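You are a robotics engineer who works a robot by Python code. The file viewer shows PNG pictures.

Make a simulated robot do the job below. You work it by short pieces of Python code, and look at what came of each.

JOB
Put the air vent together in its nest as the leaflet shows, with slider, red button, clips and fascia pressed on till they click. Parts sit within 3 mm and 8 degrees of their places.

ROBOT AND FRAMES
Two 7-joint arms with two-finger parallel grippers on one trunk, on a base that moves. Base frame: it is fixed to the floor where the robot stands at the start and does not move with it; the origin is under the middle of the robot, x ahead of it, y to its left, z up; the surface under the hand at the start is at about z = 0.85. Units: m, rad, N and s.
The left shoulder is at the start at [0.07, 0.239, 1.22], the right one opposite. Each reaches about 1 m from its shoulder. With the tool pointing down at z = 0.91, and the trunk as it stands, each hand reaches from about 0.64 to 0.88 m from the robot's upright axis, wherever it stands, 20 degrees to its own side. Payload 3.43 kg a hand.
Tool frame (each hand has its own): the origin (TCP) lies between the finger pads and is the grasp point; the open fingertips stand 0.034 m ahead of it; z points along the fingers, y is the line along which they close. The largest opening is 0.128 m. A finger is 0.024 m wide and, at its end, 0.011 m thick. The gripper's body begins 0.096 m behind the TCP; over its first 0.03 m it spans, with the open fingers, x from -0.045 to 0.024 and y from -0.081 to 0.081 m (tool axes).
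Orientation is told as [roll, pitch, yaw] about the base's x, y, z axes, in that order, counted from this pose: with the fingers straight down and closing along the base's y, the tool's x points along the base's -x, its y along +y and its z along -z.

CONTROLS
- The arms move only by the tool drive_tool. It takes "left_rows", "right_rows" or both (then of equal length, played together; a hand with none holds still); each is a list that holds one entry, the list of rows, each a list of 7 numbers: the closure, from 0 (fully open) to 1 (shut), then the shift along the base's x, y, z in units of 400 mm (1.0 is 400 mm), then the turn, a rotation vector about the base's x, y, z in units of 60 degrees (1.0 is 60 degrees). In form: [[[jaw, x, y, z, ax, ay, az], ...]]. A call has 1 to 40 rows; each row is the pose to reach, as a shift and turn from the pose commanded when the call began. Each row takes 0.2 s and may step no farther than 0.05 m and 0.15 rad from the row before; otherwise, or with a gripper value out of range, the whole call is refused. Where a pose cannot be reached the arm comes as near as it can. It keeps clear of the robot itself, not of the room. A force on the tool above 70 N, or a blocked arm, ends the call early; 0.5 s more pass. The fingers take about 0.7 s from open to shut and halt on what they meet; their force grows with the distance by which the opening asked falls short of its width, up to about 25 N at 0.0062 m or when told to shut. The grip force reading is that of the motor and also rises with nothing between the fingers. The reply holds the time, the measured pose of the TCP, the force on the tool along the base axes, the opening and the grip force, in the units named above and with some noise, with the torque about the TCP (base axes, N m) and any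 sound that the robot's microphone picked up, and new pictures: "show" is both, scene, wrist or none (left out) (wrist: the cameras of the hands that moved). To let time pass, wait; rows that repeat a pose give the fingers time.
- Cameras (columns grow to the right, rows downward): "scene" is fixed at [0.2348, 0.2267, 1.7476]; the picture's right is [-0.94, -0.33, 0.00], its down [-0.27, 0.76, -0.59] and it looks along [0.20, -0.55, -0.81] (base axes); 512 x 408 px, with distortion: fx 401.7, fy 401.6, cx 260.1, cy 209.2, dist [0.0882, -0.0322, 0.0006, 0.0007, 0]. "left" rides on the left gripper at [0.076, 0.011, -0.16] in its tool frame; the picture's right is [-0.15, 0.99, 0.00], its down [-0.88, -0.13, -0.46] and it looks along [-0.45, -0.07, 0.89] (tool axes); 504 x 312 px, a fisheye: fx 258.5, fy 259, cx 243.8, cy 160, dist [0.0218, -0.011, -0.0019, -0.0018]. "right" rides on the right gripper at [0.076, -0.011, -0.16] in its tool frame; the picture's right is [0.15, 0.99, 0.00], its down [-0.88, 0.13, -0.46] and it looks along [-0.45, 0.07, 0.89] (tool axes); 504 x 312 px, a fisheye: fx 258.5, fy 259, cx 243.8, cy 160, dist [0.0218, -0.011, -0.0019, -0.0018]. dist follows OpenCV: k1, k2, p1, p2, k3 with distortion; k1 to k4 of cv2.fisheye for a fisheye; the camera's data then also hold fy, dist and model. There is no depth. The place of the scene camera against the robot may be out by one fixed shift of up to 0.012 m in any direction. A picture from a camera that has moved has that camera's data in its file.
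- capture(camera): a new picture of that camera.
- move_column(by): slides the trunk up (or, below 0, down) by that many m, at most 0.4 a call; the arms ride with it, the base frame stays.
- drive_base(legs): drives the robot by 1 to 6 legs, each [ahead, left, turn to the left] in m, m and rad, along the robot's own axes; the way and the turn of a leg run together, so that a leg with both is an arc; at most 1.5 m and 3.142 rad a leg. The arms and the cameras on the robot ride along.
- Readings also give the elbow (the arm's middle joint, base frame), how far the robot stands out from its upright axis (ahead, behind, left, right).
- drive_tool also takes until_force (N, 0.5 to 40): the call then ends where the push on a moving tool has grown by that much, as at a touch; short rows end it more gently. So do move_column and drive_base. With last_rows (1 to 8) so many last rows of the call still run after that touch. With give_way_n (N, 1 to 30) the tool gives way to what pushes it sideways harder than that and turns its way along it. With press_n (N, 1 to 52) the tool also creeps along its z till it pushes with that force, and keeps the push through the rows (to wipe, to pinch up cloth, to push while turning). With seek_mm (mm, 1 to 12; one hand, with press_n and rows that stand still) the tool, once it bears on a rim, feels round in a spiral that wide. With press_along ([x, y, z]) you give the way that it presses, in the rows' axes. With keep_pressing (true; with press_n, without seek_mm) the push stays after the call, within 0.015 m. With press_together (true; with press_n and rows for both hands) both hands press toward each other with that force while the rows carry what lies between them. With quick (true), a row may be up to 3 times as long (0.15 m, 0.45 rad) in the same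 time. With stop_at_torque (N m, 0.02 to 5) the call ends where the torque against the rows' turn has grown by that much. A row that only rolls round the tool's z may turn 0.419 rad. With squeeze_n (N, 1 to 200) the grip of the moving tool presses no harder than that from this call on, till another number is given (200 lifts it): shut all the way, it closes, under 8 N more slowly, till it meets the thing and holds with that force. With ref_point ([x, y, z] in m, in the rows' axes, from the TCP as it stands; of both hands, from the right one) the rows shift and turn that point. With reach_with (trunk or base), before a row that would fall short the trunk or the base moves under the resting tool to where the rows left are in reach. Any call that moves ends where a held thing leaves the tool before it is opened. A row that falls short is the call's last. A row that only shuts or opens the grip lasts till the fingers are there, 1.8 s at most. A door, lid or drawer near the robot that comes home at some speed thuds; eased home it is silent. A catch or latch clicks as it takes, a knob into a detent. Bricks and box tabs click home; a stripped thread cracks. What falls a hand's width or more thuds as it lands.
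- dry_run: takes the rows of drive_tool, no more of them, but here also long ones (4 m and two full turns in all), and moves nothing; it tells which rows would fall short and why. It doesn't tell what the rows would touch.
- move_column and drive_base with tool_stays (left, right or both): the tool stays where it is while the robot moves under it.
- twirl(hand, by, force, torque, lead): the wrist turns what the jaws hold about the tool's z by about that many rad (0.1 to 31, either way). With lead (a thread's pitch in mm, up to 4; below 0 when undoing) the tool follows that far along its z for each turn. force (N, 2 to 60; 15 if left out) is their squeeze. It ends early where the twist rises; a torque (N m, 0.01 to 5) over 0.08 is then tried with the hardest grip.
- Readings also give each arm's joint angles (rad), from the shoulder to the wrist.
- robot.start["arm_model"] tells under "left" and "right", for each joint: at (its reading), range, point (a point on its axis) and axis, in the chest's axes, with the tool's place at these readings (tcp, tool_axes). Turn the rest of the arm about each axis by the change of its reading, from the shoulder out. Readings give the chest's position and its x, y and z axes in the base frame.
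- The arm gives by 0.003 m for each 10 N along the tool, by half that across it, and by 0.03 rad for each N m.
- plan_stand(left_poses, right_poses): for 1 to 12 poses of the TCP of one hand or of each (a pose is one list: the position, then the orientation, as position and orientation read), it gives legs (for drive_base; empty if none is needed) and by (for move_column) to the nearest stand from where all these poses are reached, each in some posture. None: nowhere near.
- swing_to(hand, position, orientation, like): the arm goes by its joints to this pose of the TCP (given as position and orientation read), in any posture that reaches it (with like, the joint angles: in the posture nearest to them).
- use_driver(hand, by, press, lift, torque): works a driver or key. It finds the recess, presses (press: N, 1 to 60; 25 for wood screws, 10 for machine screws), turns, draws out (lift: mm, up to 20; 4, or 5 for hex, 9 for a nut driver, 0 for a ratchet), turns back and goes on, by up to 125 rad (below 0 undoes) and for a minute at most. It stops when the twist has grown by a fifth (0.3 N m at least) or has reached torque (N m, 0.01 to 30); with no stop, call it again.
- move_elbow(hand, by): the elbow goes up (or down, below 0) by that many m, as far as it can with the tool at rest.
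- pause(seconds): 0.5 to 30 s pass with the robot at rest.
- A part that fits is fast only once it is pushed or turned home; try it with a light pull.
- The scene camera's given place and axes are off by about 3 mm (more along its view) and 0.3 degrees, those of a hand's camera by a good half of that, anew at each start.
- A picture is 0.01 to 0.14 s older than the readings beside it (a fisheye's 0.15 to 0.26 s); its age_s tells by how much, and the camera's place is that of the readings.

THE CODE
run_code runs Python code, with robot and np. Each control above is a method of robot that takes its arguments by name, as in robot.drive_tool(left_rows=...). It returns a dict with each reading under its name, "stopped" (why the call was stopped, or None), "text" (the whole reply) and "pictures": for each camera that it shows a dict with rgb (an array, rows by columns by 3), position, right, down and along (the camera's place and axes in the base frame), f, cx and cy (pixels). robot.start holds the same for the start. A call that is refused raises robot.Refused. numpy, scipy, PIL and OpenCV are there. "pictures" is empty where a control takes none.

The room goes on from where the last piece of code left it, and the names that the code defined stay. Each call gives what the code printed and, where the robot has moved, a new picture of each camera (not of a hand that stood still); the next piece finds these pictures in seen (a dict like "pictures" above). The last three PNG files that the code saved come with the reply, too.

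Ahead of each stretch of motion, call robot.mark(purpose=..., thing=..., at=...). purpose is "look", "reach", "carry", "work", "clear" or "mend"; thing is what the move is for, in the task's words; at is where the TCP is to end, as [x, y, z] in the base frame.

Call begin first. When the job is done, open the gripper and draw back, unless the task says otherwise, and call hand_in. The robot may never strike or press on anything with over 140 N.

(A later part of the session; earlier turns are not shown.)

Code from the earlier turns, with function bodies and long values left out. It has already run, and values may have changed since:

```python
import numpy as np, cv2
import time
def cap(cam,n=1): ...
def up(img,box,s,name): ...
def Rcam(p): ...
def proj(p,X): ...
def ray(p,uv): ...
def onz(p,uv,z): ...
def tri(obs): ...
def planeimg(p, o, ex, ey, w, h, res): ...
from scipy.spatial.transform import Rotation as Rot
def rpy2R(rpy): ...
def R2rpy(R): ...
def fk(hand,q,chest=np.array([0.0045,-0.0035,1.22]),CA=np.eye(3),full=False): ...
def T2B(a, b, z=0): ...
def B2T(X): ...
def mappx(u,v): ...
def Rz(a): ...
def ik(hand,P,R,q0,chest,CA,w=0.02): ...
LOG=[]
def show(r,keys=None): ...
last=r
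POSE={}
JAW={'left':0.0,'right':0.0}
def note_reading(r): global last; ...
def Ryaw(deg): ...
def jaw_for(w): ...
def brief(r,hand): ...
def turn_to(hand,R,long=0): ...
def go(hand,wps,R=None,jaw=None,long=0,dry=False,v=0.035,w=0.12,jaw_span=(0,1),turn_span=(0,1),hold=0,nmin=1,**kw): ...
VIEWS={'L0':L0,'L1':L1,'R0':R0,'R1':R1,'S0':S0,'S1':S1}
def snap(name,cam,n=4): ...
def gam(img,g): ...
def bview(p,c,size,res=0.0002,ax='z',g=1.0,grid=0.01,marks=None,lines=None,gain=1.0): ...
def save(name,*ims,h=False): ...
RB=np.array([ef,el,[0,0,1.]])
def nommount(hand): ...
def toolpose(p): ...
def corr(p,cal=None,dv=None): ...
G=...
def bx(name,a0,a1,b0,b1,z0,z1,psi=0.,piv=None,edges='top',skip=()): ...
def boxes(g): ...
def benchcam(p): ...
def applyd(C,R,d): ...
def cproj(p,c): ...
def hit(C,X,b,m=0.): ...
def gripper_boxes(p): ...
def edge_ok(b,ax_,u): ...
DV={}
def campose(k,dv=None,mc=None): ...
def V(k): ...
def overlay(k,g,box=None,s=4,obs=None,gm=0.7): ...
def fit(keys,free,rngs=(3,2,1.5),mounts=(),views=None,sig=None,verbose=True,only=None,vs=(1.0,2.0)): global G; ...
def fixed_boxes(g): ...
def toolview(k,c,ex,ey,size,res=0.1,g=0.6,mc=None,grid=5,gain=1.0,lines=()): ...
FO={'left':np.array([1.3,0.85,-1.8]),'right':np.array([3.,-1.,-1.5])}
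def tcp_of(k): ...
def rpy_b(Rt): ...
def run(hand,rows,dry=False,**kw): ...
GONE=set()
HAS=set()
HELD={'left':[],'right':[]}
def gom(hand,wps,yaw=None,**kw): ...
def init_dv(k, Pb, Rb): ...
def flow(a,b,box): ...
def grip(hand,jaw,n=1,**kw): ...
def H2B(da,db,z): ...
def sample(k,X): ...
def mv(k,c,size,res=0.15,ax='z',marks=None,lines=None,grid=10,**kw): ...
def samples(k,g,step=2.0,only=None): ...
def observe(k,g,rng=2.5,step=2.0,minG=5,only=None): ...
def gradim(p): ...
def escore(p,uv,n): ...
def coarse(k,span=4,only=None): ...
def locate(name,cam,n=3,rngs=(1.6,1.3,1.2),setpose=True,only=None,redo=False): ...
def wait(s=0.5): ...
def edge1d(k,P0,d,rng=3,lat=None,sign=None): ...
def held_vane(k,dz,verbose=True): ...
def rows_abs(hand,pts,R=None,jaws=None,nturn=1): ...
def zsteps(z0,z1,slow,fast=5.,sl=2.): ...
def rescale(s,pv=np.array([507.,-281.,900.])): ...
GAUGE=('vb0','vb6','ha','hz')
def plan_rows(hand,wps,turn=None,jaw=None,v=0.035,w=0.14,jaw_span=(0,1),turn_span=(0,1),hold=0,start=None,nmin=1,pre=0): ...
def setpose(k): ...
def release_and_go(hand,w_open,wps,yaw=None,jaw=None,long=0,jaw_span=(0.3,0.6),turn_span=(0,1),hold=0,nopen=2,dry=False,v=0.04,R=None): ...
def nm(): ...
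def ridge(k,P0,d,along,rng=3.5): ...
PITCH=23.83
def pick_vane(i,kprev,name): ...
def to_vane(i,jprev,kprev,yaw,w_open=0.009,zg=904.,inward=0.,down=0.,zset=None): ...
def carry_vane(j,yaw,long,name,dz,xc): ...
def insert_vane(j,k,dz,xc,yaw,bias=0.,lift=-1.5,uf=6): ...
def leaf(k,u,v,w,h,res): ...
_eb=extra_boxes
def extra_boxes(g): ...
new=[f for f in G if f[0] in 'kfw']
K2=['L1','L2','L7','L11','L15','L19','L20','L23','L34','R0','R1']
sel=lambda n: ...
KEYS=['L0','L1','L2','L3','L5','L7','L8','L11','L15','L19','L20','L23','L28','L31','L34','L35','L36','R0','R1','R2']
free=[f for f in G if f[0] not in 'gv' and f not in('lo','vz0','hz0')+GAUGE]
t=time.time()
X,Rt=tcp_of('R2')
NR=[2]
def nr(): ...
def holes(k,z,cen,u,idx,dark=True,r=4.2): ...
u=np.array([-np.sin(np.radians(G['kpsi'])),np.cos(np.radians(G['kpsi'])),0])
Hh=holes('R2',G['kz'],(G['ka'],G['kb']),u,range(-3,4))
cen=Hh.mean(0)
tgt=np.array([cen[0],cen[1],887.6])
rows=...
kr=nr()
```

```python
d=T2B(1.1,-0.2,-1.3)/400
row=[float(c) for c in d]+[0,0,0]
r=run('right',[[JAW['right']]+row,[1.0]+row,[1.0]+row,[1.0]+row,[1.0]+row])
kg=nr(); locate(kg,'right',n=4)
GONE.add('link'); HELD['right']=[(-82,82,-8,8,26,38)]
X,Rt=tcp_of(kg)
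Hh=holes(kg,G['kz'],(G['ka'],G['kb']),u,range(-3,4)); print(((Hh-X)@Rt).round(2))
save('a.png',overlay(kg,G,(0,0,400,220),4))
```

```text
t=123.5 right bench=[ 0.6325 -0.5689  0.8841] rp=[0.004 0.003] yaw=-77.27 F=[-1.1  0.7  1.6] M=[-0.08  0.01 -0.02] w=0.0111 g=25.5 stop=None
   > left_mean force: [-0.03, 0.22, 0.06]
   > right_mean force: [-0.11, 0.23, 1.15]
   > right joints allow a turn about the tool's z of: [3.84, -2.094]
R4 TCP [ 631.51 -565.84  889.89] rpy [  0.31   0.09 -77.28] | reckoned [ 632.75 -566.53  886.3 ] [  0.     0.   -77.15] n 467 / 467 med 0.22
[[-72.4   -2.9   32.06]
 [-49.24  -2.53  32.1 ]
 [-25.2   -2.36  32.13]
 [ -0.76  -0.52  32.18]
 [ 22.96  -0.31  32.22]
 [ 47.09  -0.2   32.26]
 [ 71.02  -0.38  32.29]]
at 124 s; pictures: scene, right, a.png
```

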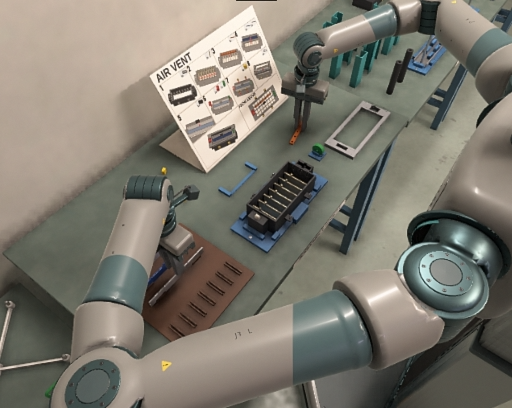

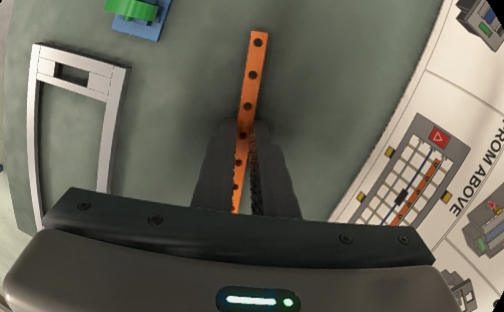

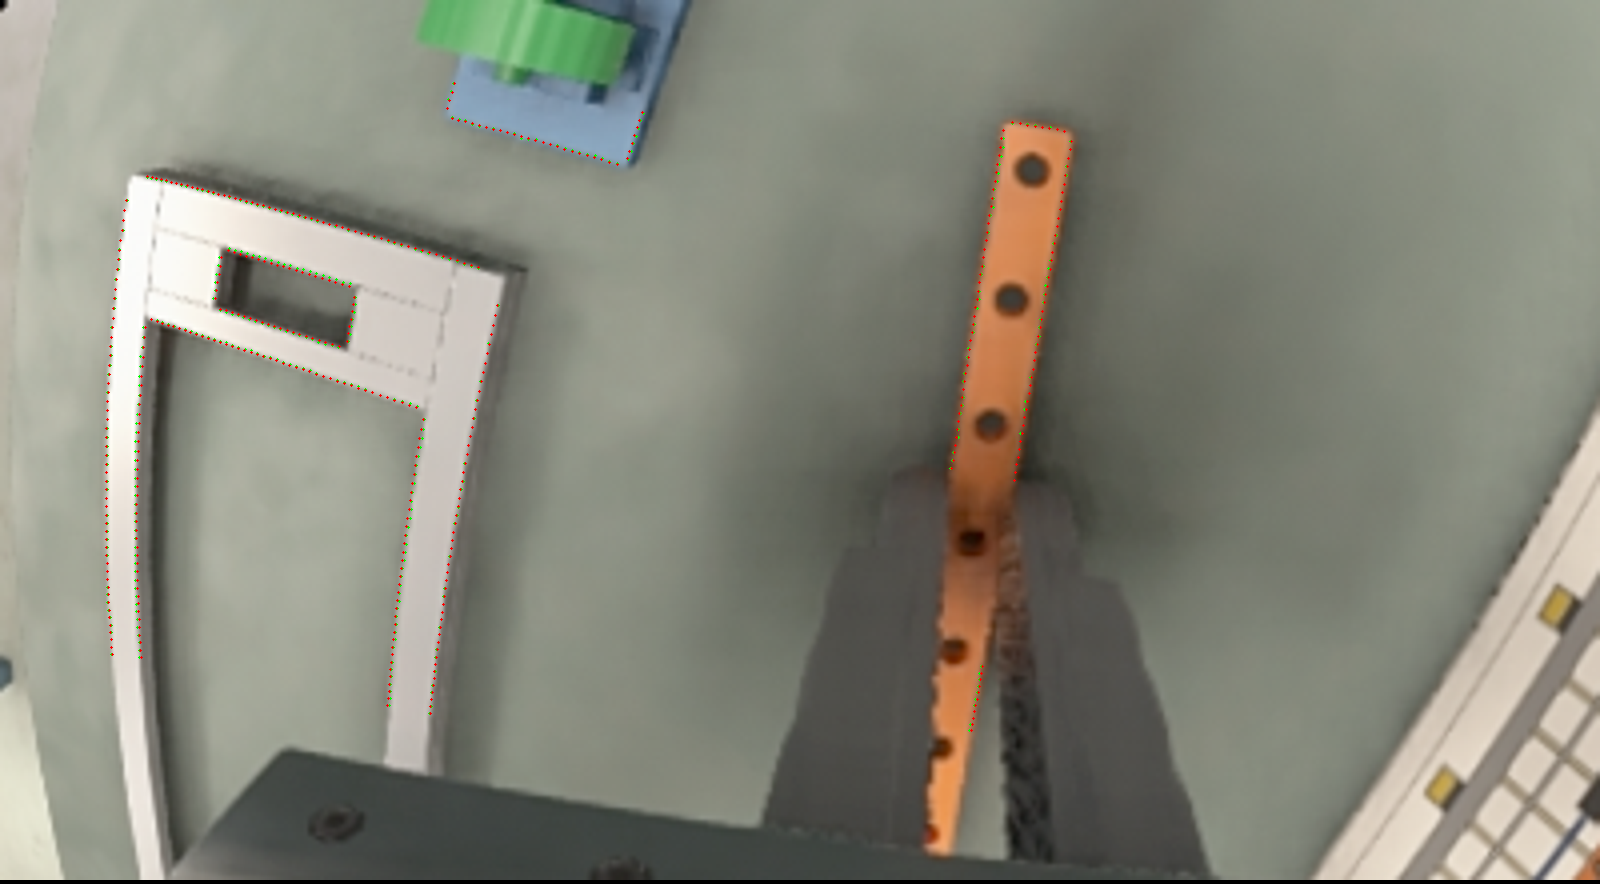

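```python
FO['right']=np.array([3.05,-1.2,0.5])
setpose(kg); X=B2T(POSE['right'][0])*1000; print(X)
PINA=524.2; PINB=-281.3
tgt=np.array([PINA,PINB+0.75,945.])
robot.mark(purpose='carry',thing='link bar',at=list(T2B(PINA,PINB,928.3)/1000))
wps=[X+[0,0,25],X+[-8,18,72],(570,-420,982),(530,-305,984),tgt+[0,0,24],tgt]
gom('right',wps,yaw=-90+G['hpsi'],dry=True,v=0.04,turn_span=(0.1,0.7))
gom('right',wps,yaw=-90+G['hpsi'],v=0.04,turn_span=(0.1,0.7),hold=3)
kh=nr(); locate(kh,'right',n=4)
save('a.png',overlay(kh,G,(100,0,400,220),5.5))
```

```text
[ 631.23332451 -565.90105931  886.7897357 ]
12 rows; every row is in reach
t=127.5 right bench=[ 0.5247 -0.2848  0.9413] rp=[-0.002 -0.001] yaw=-90.16 F=[ 0.3 -0.4  0.3] M=[ 0.01 -0.02  0.  ] w=0.0111 g=25.2 stop=None
   > left_mean force: [-0.13, 0.17, -0.08]
   > right_mean force: [0.22, 0.16, -0.27]
   > right joints allow a turn about the tool's z of: [2.967, -2.967]
R5 TCP [ 524.25 -283.33  942.11] rpy [-3.000e-02 -2.100e-01 -8.983e+01] | reckoned [ 524.74 -284.8   941.3 ] [  0.     0.   -90.27] n 840 / 859 med 0.25
at 128 s; pictures: scene, right, a.png
```

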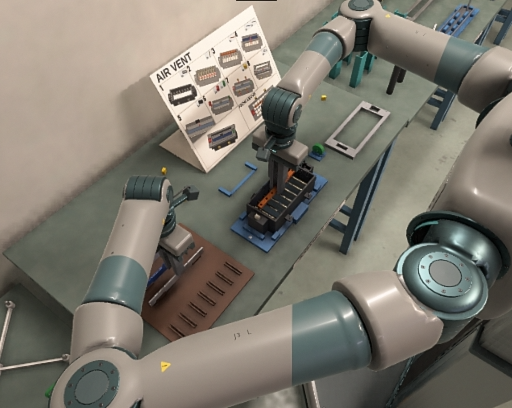

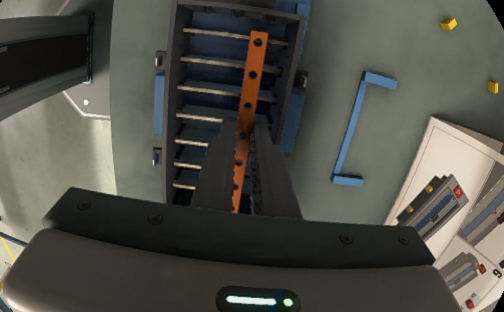

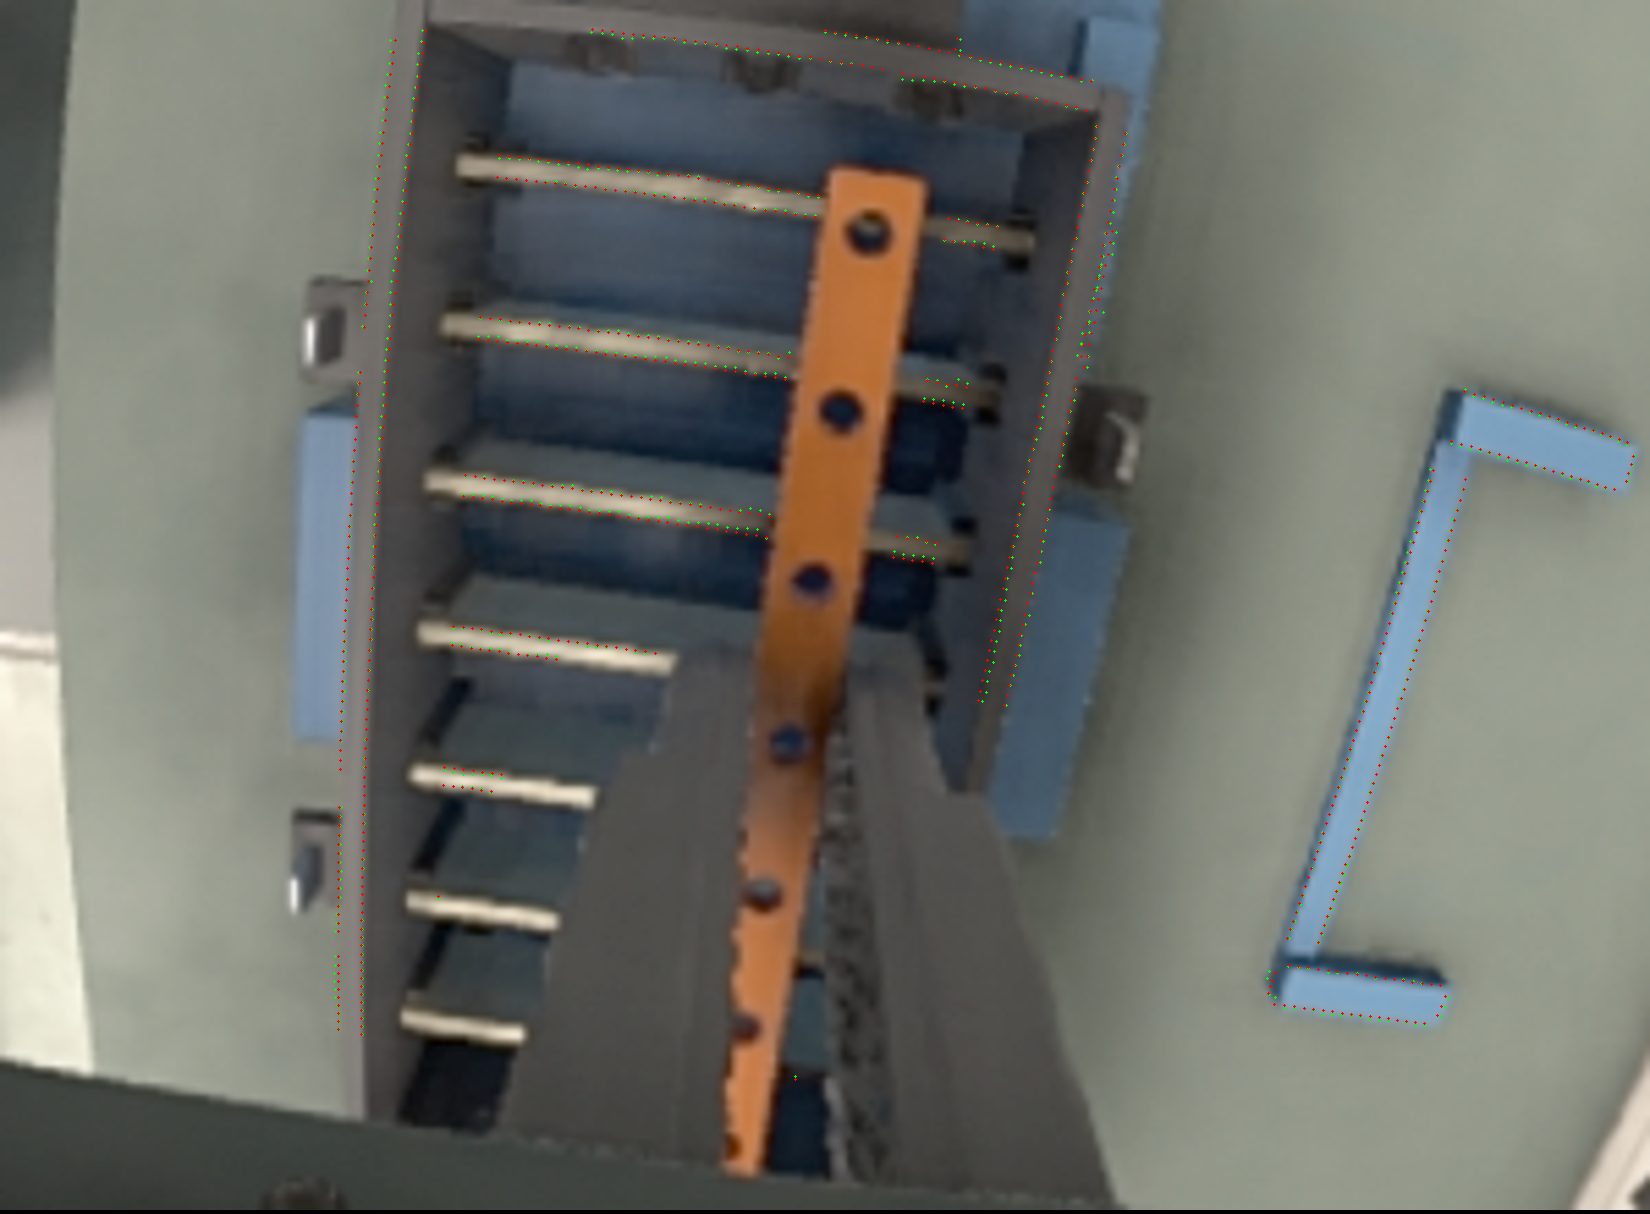

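```python
def blob(k,c,r=3.4):
    s=np.arange(-r,r+.01,0.2); A,B=np.meshgrid(s,s); c=np.array(c,float)
    for it in range(4):
        im=sample(k,c+np.stack([A,B,0*A],-1)); val=im[...,0]+im[...,1]; m=(A**2+B**2)<=r*r
        w_=np.clip((val-val[m].min())/(val[m].max()-val[m].min())-0.55,0,None)*m
        c=c+[(w_*A).sum()/w_.sum(),(w_*B).sum()/w_.sum(),0]
    return c
pins={}
for j in range(-3,4):
    L_=[blob(k,H2B(17.5,j*PITCH-0.2,902))[:2] for k in('L28','L31','L34','L35') if f'p{j}' in VIEWS[k]['has'] and not (j==3 and k=='L35')]
    if L_: pins[j]=np.mean(L_,0); print(j,np.round(L_,2).tolist())
X,Rt=tcp_of(kh); ztop=X[2]+Rt[2,2]*28.6
ub=Rt[:,0]*[1,1,0]
Hh=holes(kh,ztop,X+Rt@[-0.76,0,28.6],ub,range(0,4)); print('holes',Hh.round(2),((Hh-X)@Rt).round(2))
X4,R4=tcp_of(kg); print(((holes(kg,G['kz'],(G['ka'],G['kb']),u,range(0,4))-X4)@R4).round(2))
# bar's side edges for its direction
for x in (20,35,60,76):
    c=X+Rt@[x,0,28.6]; e=[edge1d(kh,c+Rt[:,1]*s*6.1,Rt[:,1],2,[Rt[:,0]*t for t in(-2,-1,0,1,2)])[0] for s in(-1,1)]; print(x,np.round(e,2),(c+Rt[:,1]*np.mean(e)).round(2))
save('a.png',mv(kh,(524,-240,902),(110,50),0.08,marks=[(p_[0],p_[1],902) for p_ in pins.values()],g=0.7,grid=5),mv(kh,(507,-240,G['pz']),(110,100),0.08,g=0.7,grid=5))
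```

```text
-3 [[524.33, -352.98], [523.79, -352.48], [523.92, -352.9], [524.02, -352.94]]
-2 [[523.91, -328.67], [523.92, -328.93], [524.0, -328.77], [524.53, -329.22]]
-1 [[524.45, -305.48], [524.05, -305.62], [524.34, -305.29], [524.18, -304.95]]
0 [[524.76, -281.1], [524.35, -281.25], [524.13, -281.49], [524.07, -281.35]]
1 [[525.88, -255.74], [523.86, -256.97], [523.91, -257.53], [523.92, -257.18]]
3 [[525.31, -211.46]]
holes [[ 525.32 -283.69  913.51]
 [ 524.12 -260.    913.51]
 [ 524.13 -236.24  913.51]
 [ 523.92 -212.39  913.51]] [[-2.600e-01  1.090e+00  2.860e+01]
 [ 2.343e+01 -4.000e-02  2.851e+01]
 [ 4.719e+01  4.000e-02  2.843e+01]
 [ 7.105e+01 -1.000e-01  2.834e+01]]
[[-7.600e-01 -2.200e-01  2.908e+01]
 [ 2.296e+01 -2.000e-02  2.912e+01]
 [ 4.709e+01  1.000e-01  2.916e+01]
 [ 7.102e+01 -8.000e-02  2.919e+01]]
20 [-0.15 -0.1 ] [ 524.05 -263.44  913.44]
35 [-0.25  0.1 ] [ 524.06 -248.44  913.38]
60 [-0.25 -0.1 ] [ 523.88 -223.44  913.29]
76 [ 0.1 -0. ] [ 524.06 -207.44  913.23]
at 128 s; pictures: a.png
```

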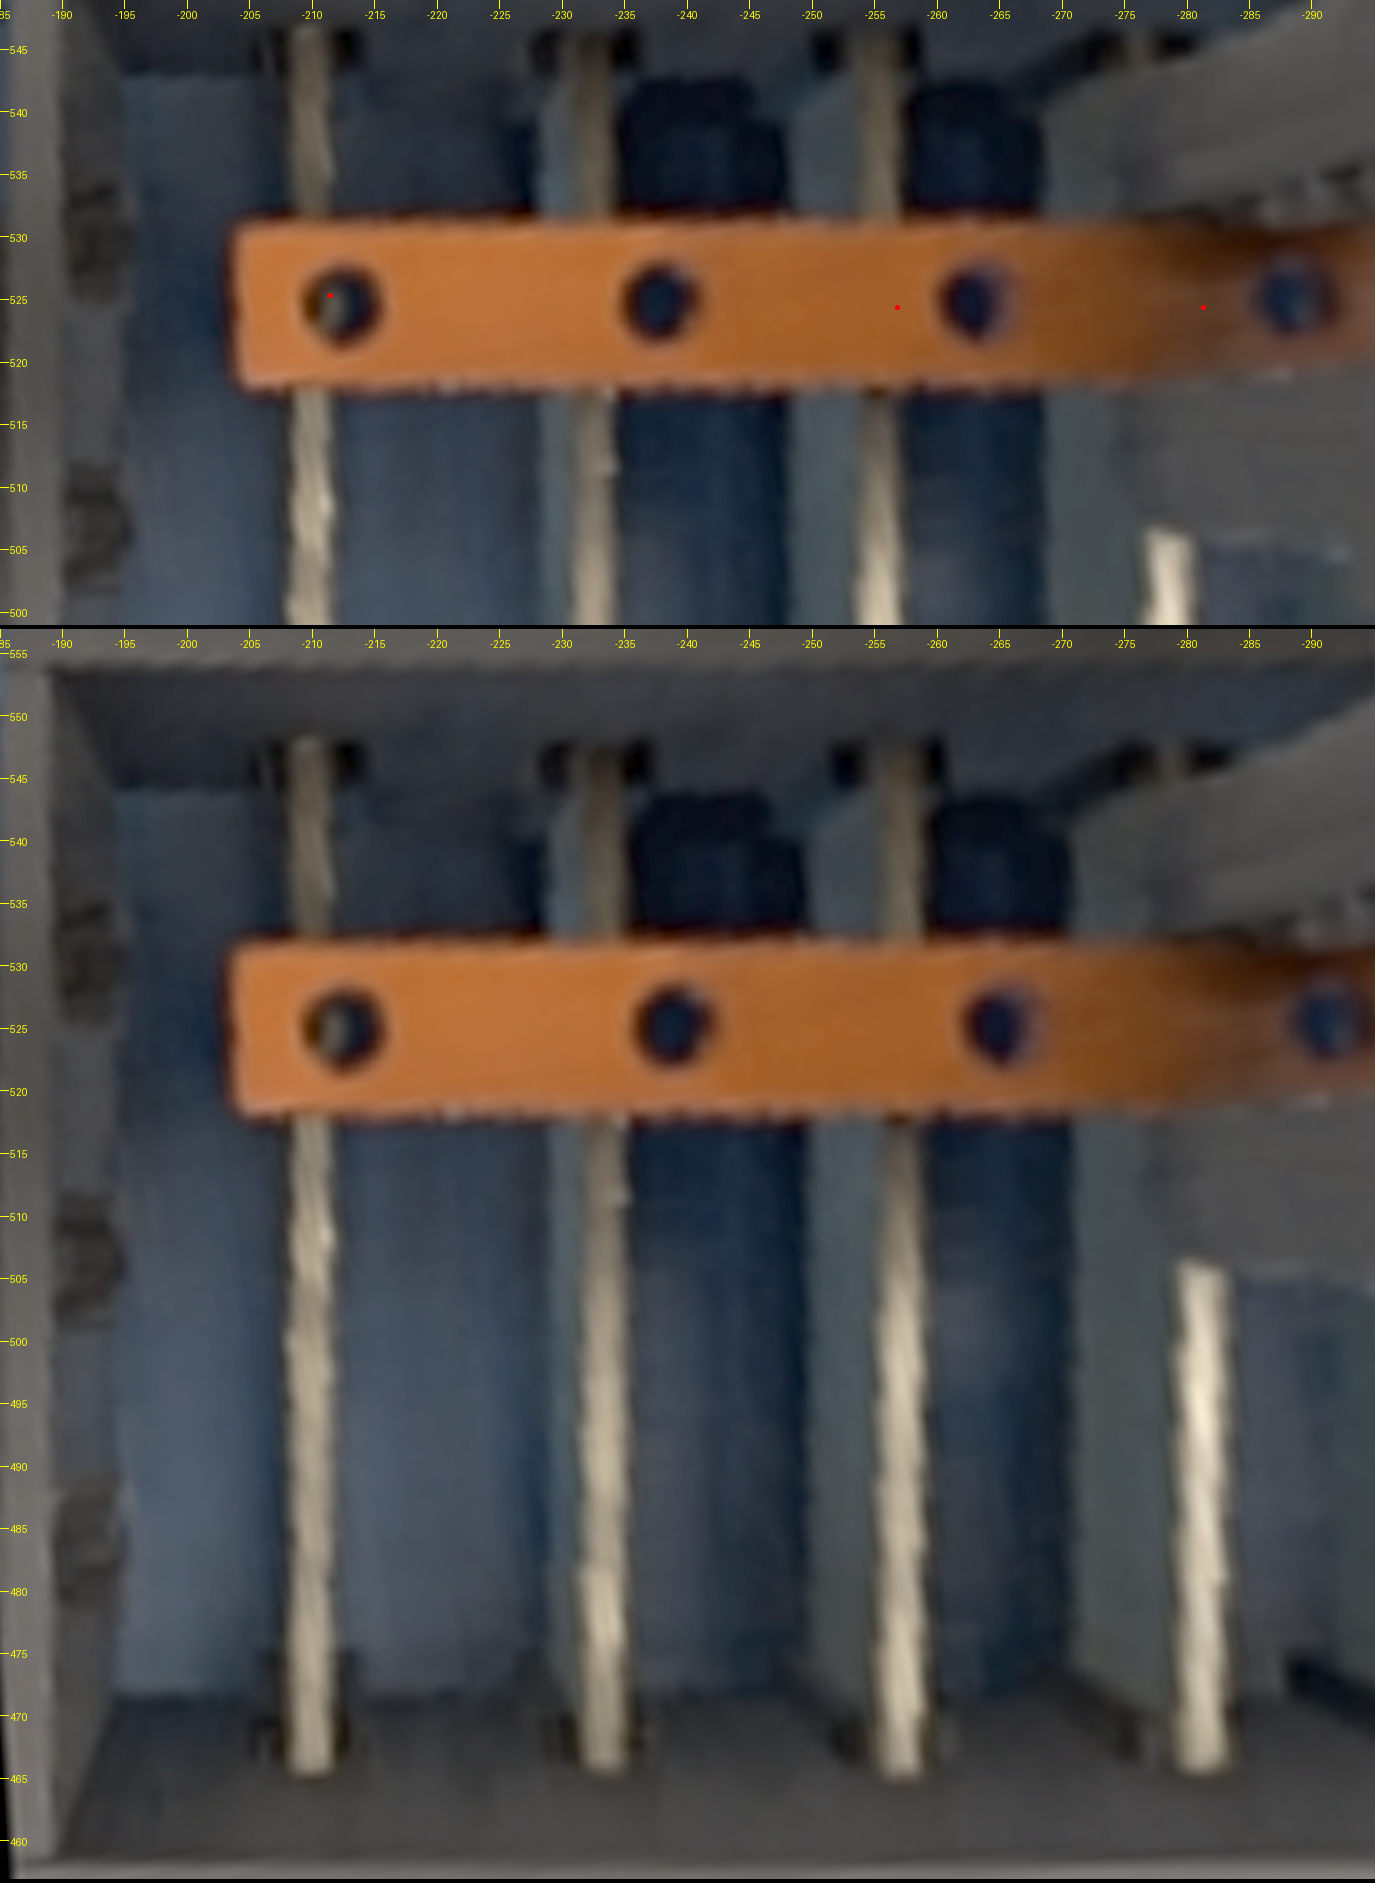

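```python
X=B2T(POSE['right'][0])*1000
xy=X[:2]+[0.0,2.65]
R=Rot.from_rotvec([0,0,np.radians(-0.42)]).as_matrix()@POSE['right'][1]
pts=[(xy[0],xy[1],z) for z in (942,941,939.5,938,936.5,935,933,931,929.5,928.3,927.5)]
r=run('right',rows_abs('right',pts,R),until_force=5)
kp=nr(); locate(kp,'right',n=4,setpose=False)
up(VIEWS[kp]['rgb'],(140,0,340,220),6,'a.png')
```

```text
t=130.1 right bench=[ 0.5273 -0.2815  0.9278] rp=[-0.001  0.   ] yaw=-90.67 F=[-0.1 -0.6  1.1] M=[ 0.07 -0.02  0.01] w=0.0111 g=25.0 stop=None
   > right joints allow a turn about the tool's z of: [2.967, -3.142]
R6 TCP [ 525.48 -280.54  929.5 ] rpy [ -0.11  -0.16 -90.33] | reckoned [ 524.25 -280.68  927.5 ] [-2.000e-02 -1.100e-01 -9.034e+01] n 873 / 894 med 0.29
at 130 s; pictures: scene, right, a.png
```

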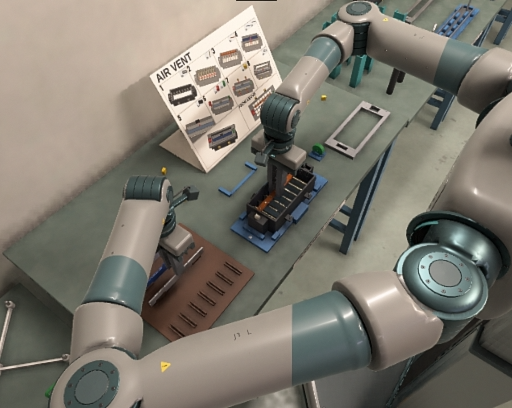

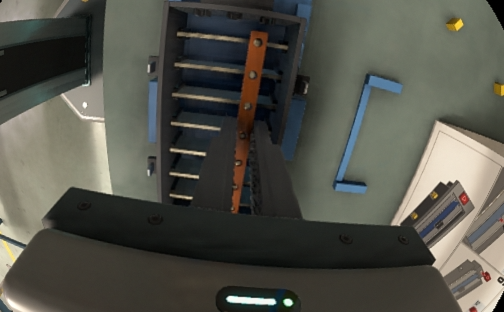

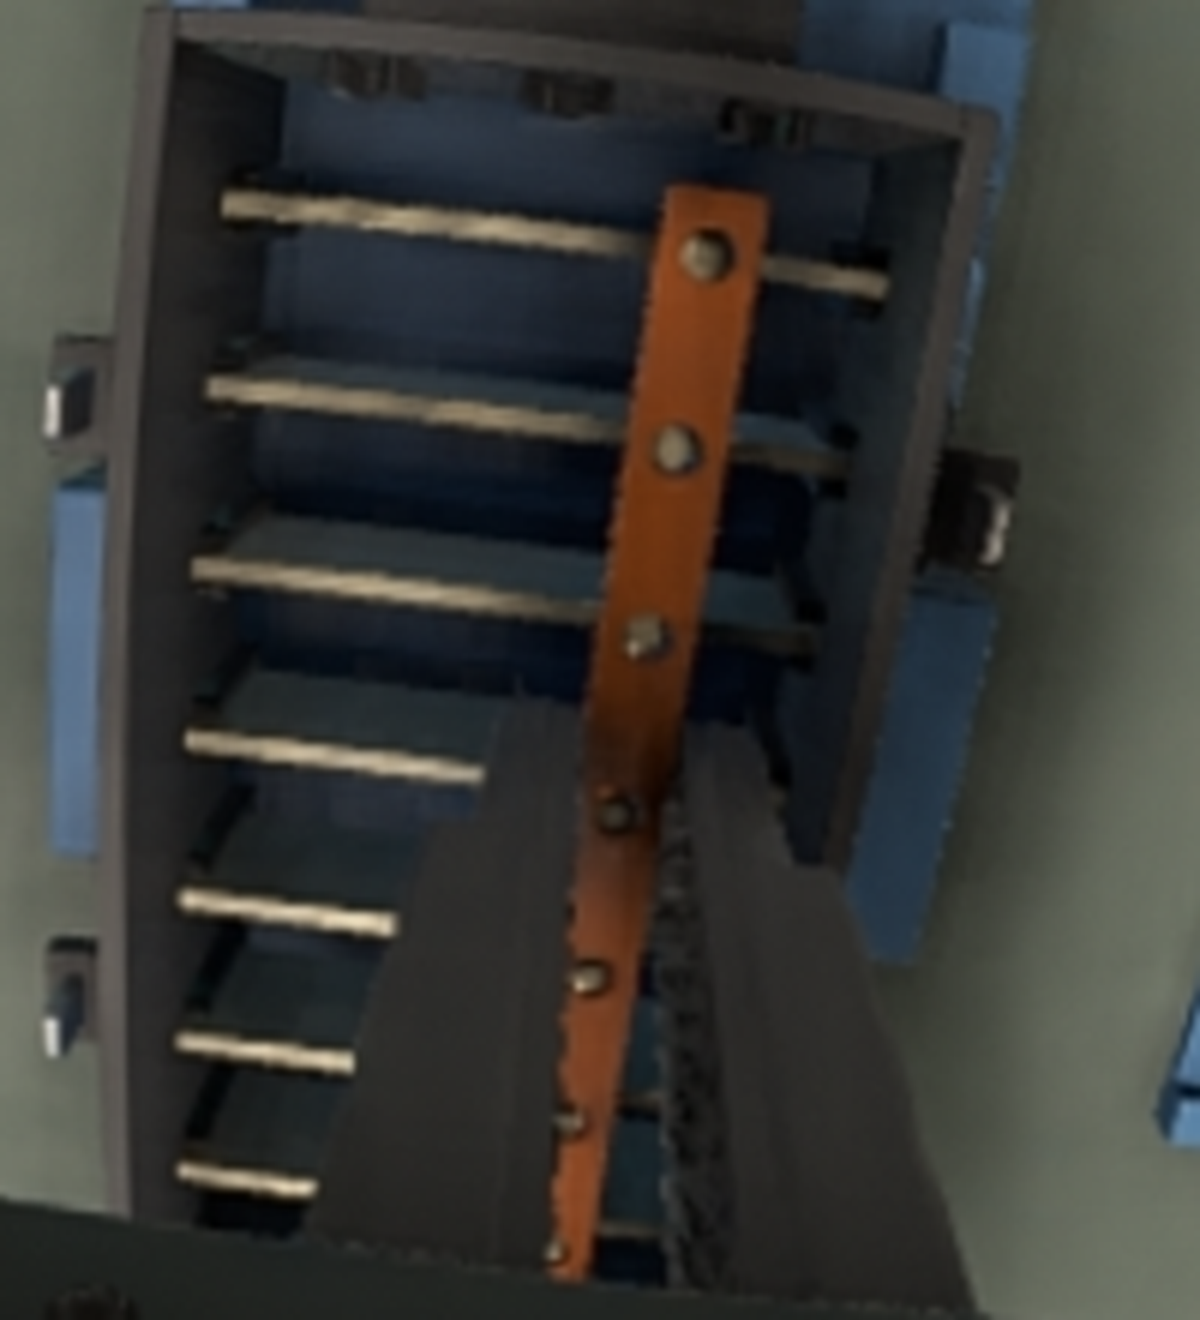

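```python
def run2(rl,rr,dry=False,**kw):
    n=max(len(rl),len(rr)); rl=rl+[rl[-1]]*(n-len(rl)); rr=rr+[rr[-1]]*(n-len(rr))
    if dry:
        r=robot.dry_run(left_rows=[rl],right_rows=[rr]); print(n,'rows;',r['text']); return r
    old=dict(POSE); r=robot.drive_tool(left_rows=[rl],right_rows=[rr],**kw); note_reading(r); LOG.append(r)
    for hand,rows in(('left',rl),('right',rr)):
        JAW[hand]=rows[-1][0]; brief(r,hand)
        P_=old[hand][0]+np.array(rows[-1][1:4])*0.4; R_=Rot.from_rotvec(np.array(rows[-1][4:7])*np.pi/3).as_matrix()@old[hand][1]
        if r['stopped'] is None and np.linalg.norm(P_-POSE[hand][0])<0.008: POSE[hand]=(P_,R_)
    return r
def rel_rows(hand,w_open,wps,yaw,jaw=None,long=0,jaw_span=(0.3,0.6),turn_span=(0,1),hold=0,nopen=2,v=0.04,R=None):
    j=jaw_for(w_open); old=JAW[hand]; JAW[hand]=j
    turn=turn_to(hand,Ryaw(yaw) if R is None else R,long)
    rows=[[j,0,0,0,0,0,0]]*nopen+plan_rows(hand,[T2B(*x)/1000 for x in wps],turn,jaw,v,0.14,jaw_span,turn_span,hold)
    JAW[hand]=old; return rows
# slider from the earlier pictures
save('b.png',*[mv(k,(698,-688,z_),(60,60),0.12,g=0.6,grid=5) for k,z_ in(('R2',864),('R0',864),('R1',864))],h=True)
setpose(kp); POSE['right'][0][2]=0.9287; X=B2T(POSE['right'][0])*1000
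SL=np.array([698.,-687.,955.])
rr=rel_rows('right',0.0175,[X+[0,0,20],X+[0,-6,44],(580,-400,985),(680,-640,975),SL],-122,jaw=jaw_for(0.028),turn_span=(0.2,0.9),hold=3)
setpose('L36'); XL=B2T(POSE['left'][0])*1000; print(XL)
tl=np.array([G['sa0'],G['sb0'],899.5])
rl=plan_rows('left',[T2B(*(tl+[0,0,25]))/1000,T2B(*tl)/1000],turn_to('left',Ryaw(90+G['tpsi'])),None,v=0.012)
rl=[[JAW['left'],0,0,0,0,0,0]]*(len(rr)-len(rl)-3)+rl
run2(rl,rr,dry=True)
robot.mark(purpose='reach',thing='first grey slat (left hand); right hand clears to the slider',at=list(T2B(*tl)/1000))
run2(rl,rr)
HELD['right']=[]
kr=nr(); locate(kr,'right',n=5)
kl=nm(); locate(kl,'left',n=2,setpose=False)
up(VIEWS[kr]['rgb'],(0,0,504,240),3.5,'a.png')
```

```text
[576.8572167   46.17491423 942.38048851]
20 rows; every row is in reach
t=135.3 left bench=[0.5812 0.0478 0.8983] rp=[0.004 0.003] yaw=89.52 F=[0.8 0.6 0.5] M=[0.   0.03 0.02] w=0.016 g=0.1 stop=None
   > left_mean force: [0.01, 0.17, -0.1]
   > right_mean force: [0.09, -0.04, -0.17]
   > left joints allow a turn about the tool's z of: [2.269, -3.665]
   > right joints allow a turn about the tool's z of: [3.316, -2.443]
t=135.3 right bench=[ 0.6992 -0.6857  0.9531] rp=[ 0.001 -0.003] yaw=-122.07 F=[-0.2 -0.2  0. ] M=[ 0.01 -0.01  0.01] w=0.0276 g=0.1 stop=None
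   > left_mean force: [0.01, 0.17, -0.1]
   > right_mean force: [0.09, -0.04, -0.17]
   > left joints allow a turn about the tool's z of: [2.269, -3.665]
   > right joints allow a turn about the tool's z of: [3.316, -2.443]
R7 TCP [ 697.4  -684.08  954.08] rpy [ 8.0000e-02 -1.8000e-01 -1.2211e+02] | reckoned [ 698. -687.  955.] [   0.    0. -122.] n 295 / 295 med 0.09
L37 TCP [578.77  45.79 899.46] rpy [2.800e-01 3.000e-02 8.964e+01] | reckoned [578.36  46.9  899.5 ] [ 0.    0.   89.66] n 649 / 651 med 0.24
at 135 s; pictures: scene, right, left, b.png, a.png
```

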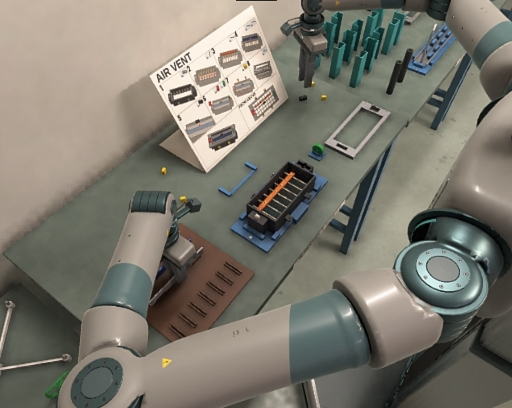

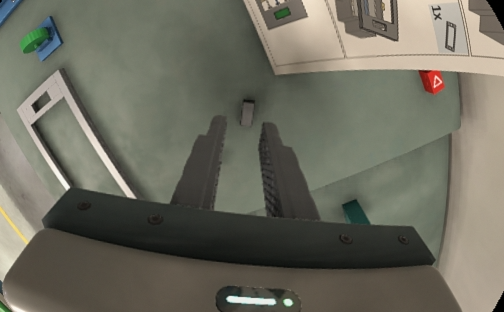

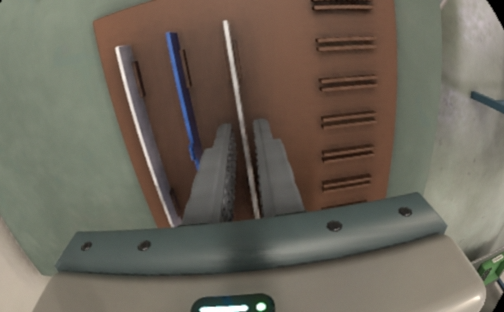

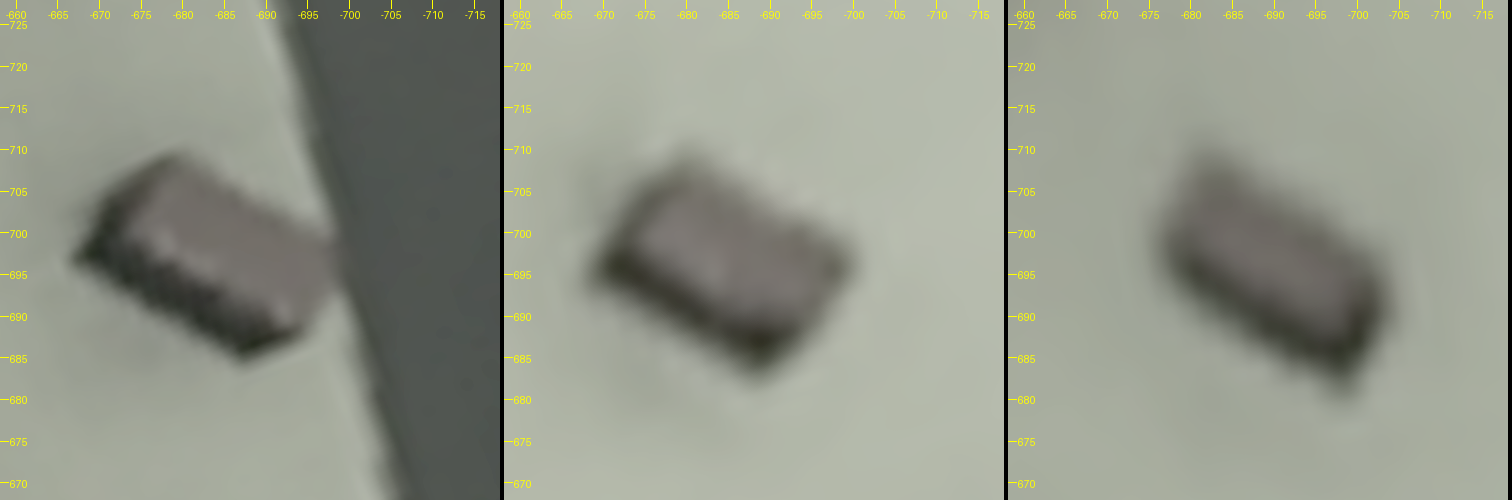

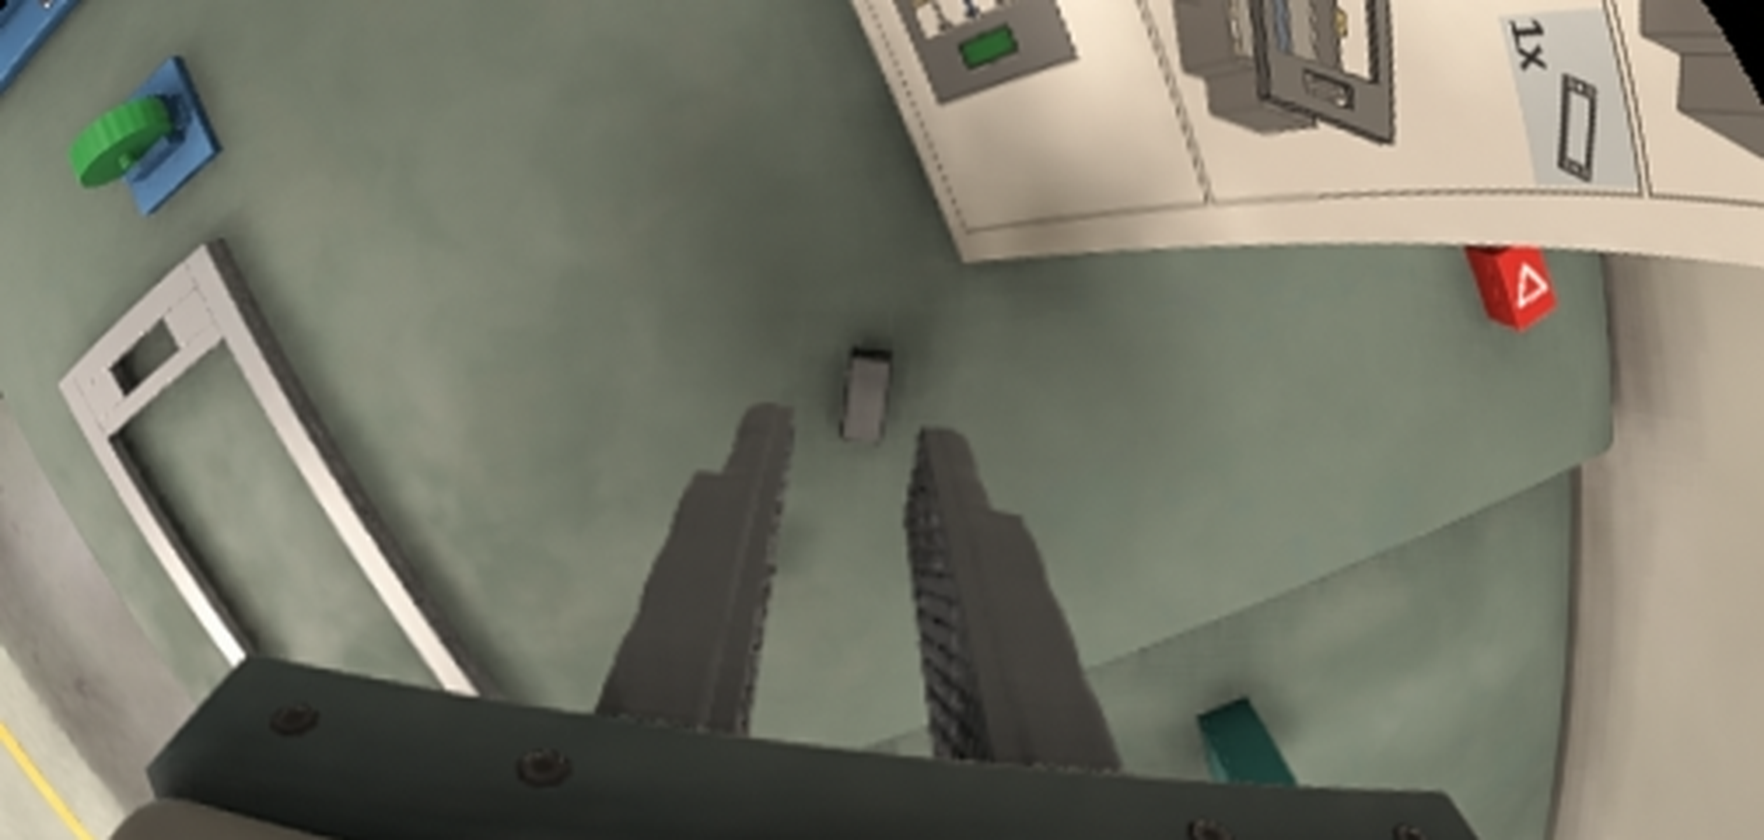

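```python
print('button',B2T(onz(V(kr),(1527/3.5-.5,288/3.5-.5),0.872))*1000,'table corner',B2T(onz(V(kr),(1610/3.5-.5,447/3.5-.5),0.852))*1000)
G['sl_z']=927.3
_eb2=extra_boxes
SLOTS={-1:-22.,0:0.,1:22.}; SAOFF=-0.3
def extra_boxes(g):
    B=_eb2(g); hp=np.radians(g['hpsi']); pv=(g['ha'],g['hb'])
    b=bx('plink',524.3-6.1,524.3+6.1,-281.3-79.5,-281.3+79.5,g['pz'],g['pz']+5.7,hp,(524.3,-281.3),'longb'); b['need']=True; B.append(b)
    for j in(-1,0,1):
        aa=g['ha']+SAOFF+SLOTS[j]
        b=bx(f'q{j}',aa-g['sT']/2,aa+g['sT']/2,g['hb']-g['sL']/2,g['hb']+g['sL']/2,g['sl_z']-23,g['sl_z'],hp,pv,'longb'); b['need']=True; B.append(b)
    return B
HAS.add('plink')
def ridge2(k,P0,d,along,rng=3.5,ch=(1,1,1)):
    s=np.arange(-rng,rng+.01,0.1); pr=np.mean([sample(k,np.array(P0)+a_+s[:,None]*np.array(d)) for a_ in along],0)@np.array(ch,float)
    lo=pr.min(); w_=np.clip(pr-(lo+0.65*(pr.max()-lo)),0,None); return (w_*s).sum()/w_.sum()
def held_slat(k,dz,ch=(1,1,1)):
    X,Rt=tcp_of(k); ex,ey,ez=Rt.T; top=X+ez*dz
    xs=np.arange(24,85,10.); ys=np.array([ridge2(k,top+ex*x,ey,[ex*t for t in(-3,-1.5,0,1.5,3)],3.5,ch) for x in xs])
    sl,y0=np.polyfit(xs,ys,1)
    e,m=edge1d(k,top+ex*88.5+ey*(y0+sl*88),ex,4,[ey*t for t in(-.6,0,.6)])
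    xc=88.5+e-G['sL']/2
    print(k,'slat in hand: x %.2f y0 %.2f slope %.2f deg'%(xc,y0,np.degrees(sl)),ys.round(2),'edge',round(m))
    return xc,y0,sl
def pick_slat(i,kprev,name,ch=(1,1,1)):
    X,Rt=tcp_of(kprev); ex,ey,ez=Rt.T; top=X+ez*(X[2]-G['sz'])
    y=ridge2(kprev,top+ex*26,ey,[ex*t for t in np.arange(-6,6.1,1.5)],5,ch)
    d=ey*y; d[1]=0; d[2]=0; print('centring',d.round(2),'model',round(G[f'sa{i}']-X[0],2))
    if np.linalg.norm(d)<0.4: d*=0
    row=[1.0]+[float(c) for c in T2B(*d)/400]+[0,0,0]
    r=run('left',[[JAW['left']]+row[1:],row,row,row] if d.any() else [row]*3)
    locate(name,'left',n=3)
    GONE.add(f's{i}'); HELD['left']=[(-91,91,-3.5,3.5,10,46)]
    dz=(tcp_of(name)[0][2]+last['left_position'][2]*1000+2.2)/2-G['sz']
    return (dz,)+held_slat(name,dz,ch)
def carry_slat(j,name,dz,xc,ch=(1,1,1)):
    X=B2T(POSE['left'][0])*1000
    tgt=H2B(SAOFF+SLOTS[j],xc,G['hz']+5+23.3+dz)
    robot.mark(purpose='carry',thing='slat',at=list(T2B(tgt[0],tgt[1],G['sl_z']+dz)/1000))
    wps=[X+[0,0,22],X+[-3,-10,62],X*0.6+tgt*0.4,X*0.12+tgt*0.88,tgt]; wps[2][2]=990; wps[3][2]=986
    gom('left',wps,yaw=90+G['hpsi'],hold=3,turn_span=(0.15,0.8),v=0.04)
    locate(name,'left',n=4)
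    return held_slat(name,dz,ch)
kg=nm(); dz,xc,y0,sl=pick_slat(0,kl,kg); print(dz)
assert 0.001<last['left_width']<0.004
kh=nm(); carry_slat(-1,kh,dz,xc)
save('a.png',overlay(kh,G,(100,0,400,220),5.5))
```

```text
button [ 914.44350367 -726.65108504  872.        ] table corner [ 967.60885332 -812.98514243  852.        ]
centring [-0.16  0.    0.  ] model -0.41
t=136.3 left bench=[0.5817 0.0477 0.8985] rp=[0.004 0.003] yaw=89.52 F=[ 0.3 -1.1  0.2] M=[-0.01  0.02  0.  ] w=0.0021 g=25.2 stop=None
   > left_mean force: [-0.16, -0.01, -0.07]
   > right_mean force: [0.05, -0.05, 0.03]
   > left joints allow a turn about the tool's z of: [2.269, -3.665]
L38 TCP [578.76  46.33 901.47] rpy [6.200e-01 7.000e-02 8.964e+01] | reckoned [578.36  46.9  899.5 ] [ 0.    0.   89.66] n 531 / 621 med 0.25
L38 slat in hand: x 0.25 y0 0.03 slope 0.03 deg [ 0.06 -0.    0.08  0.08  0.04  0.05  0.09] edge 96
21.756943567491135
t=139.4 left bench=[ 0.4876 -0.2799  0.9683] rp=[-0.003  0.002] yaw=89.69 F=[-0.7  0.2 -0.3] M=[-0.02  0.03 -0.01] w=0.0021 g=25.6 stop=None
   > left_mean force: [-0.08, 0.1, -0.25]
   > right_mean force: [0.03, 0.61, 0.3]
   > left joints allow a turn about the tool's z of: [3.142, -2.793]
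L39 TCP [ 485.72 -279.92  968.87] rpy [-3.500e-01  8.000e-02  8.981e+01] | reckoned [ 484.52 -280.76  970.33] [ 0.    0.   89.73] n 842 / 855 med 0.19
L39 slat in hand: x 0.15 y0 0.07 slope -0.01 deg [0.15 0.02 0.02 0.06 0.03 0.06 0.11] edge 113
at 139 s; pictures: scene, left, a.png
```

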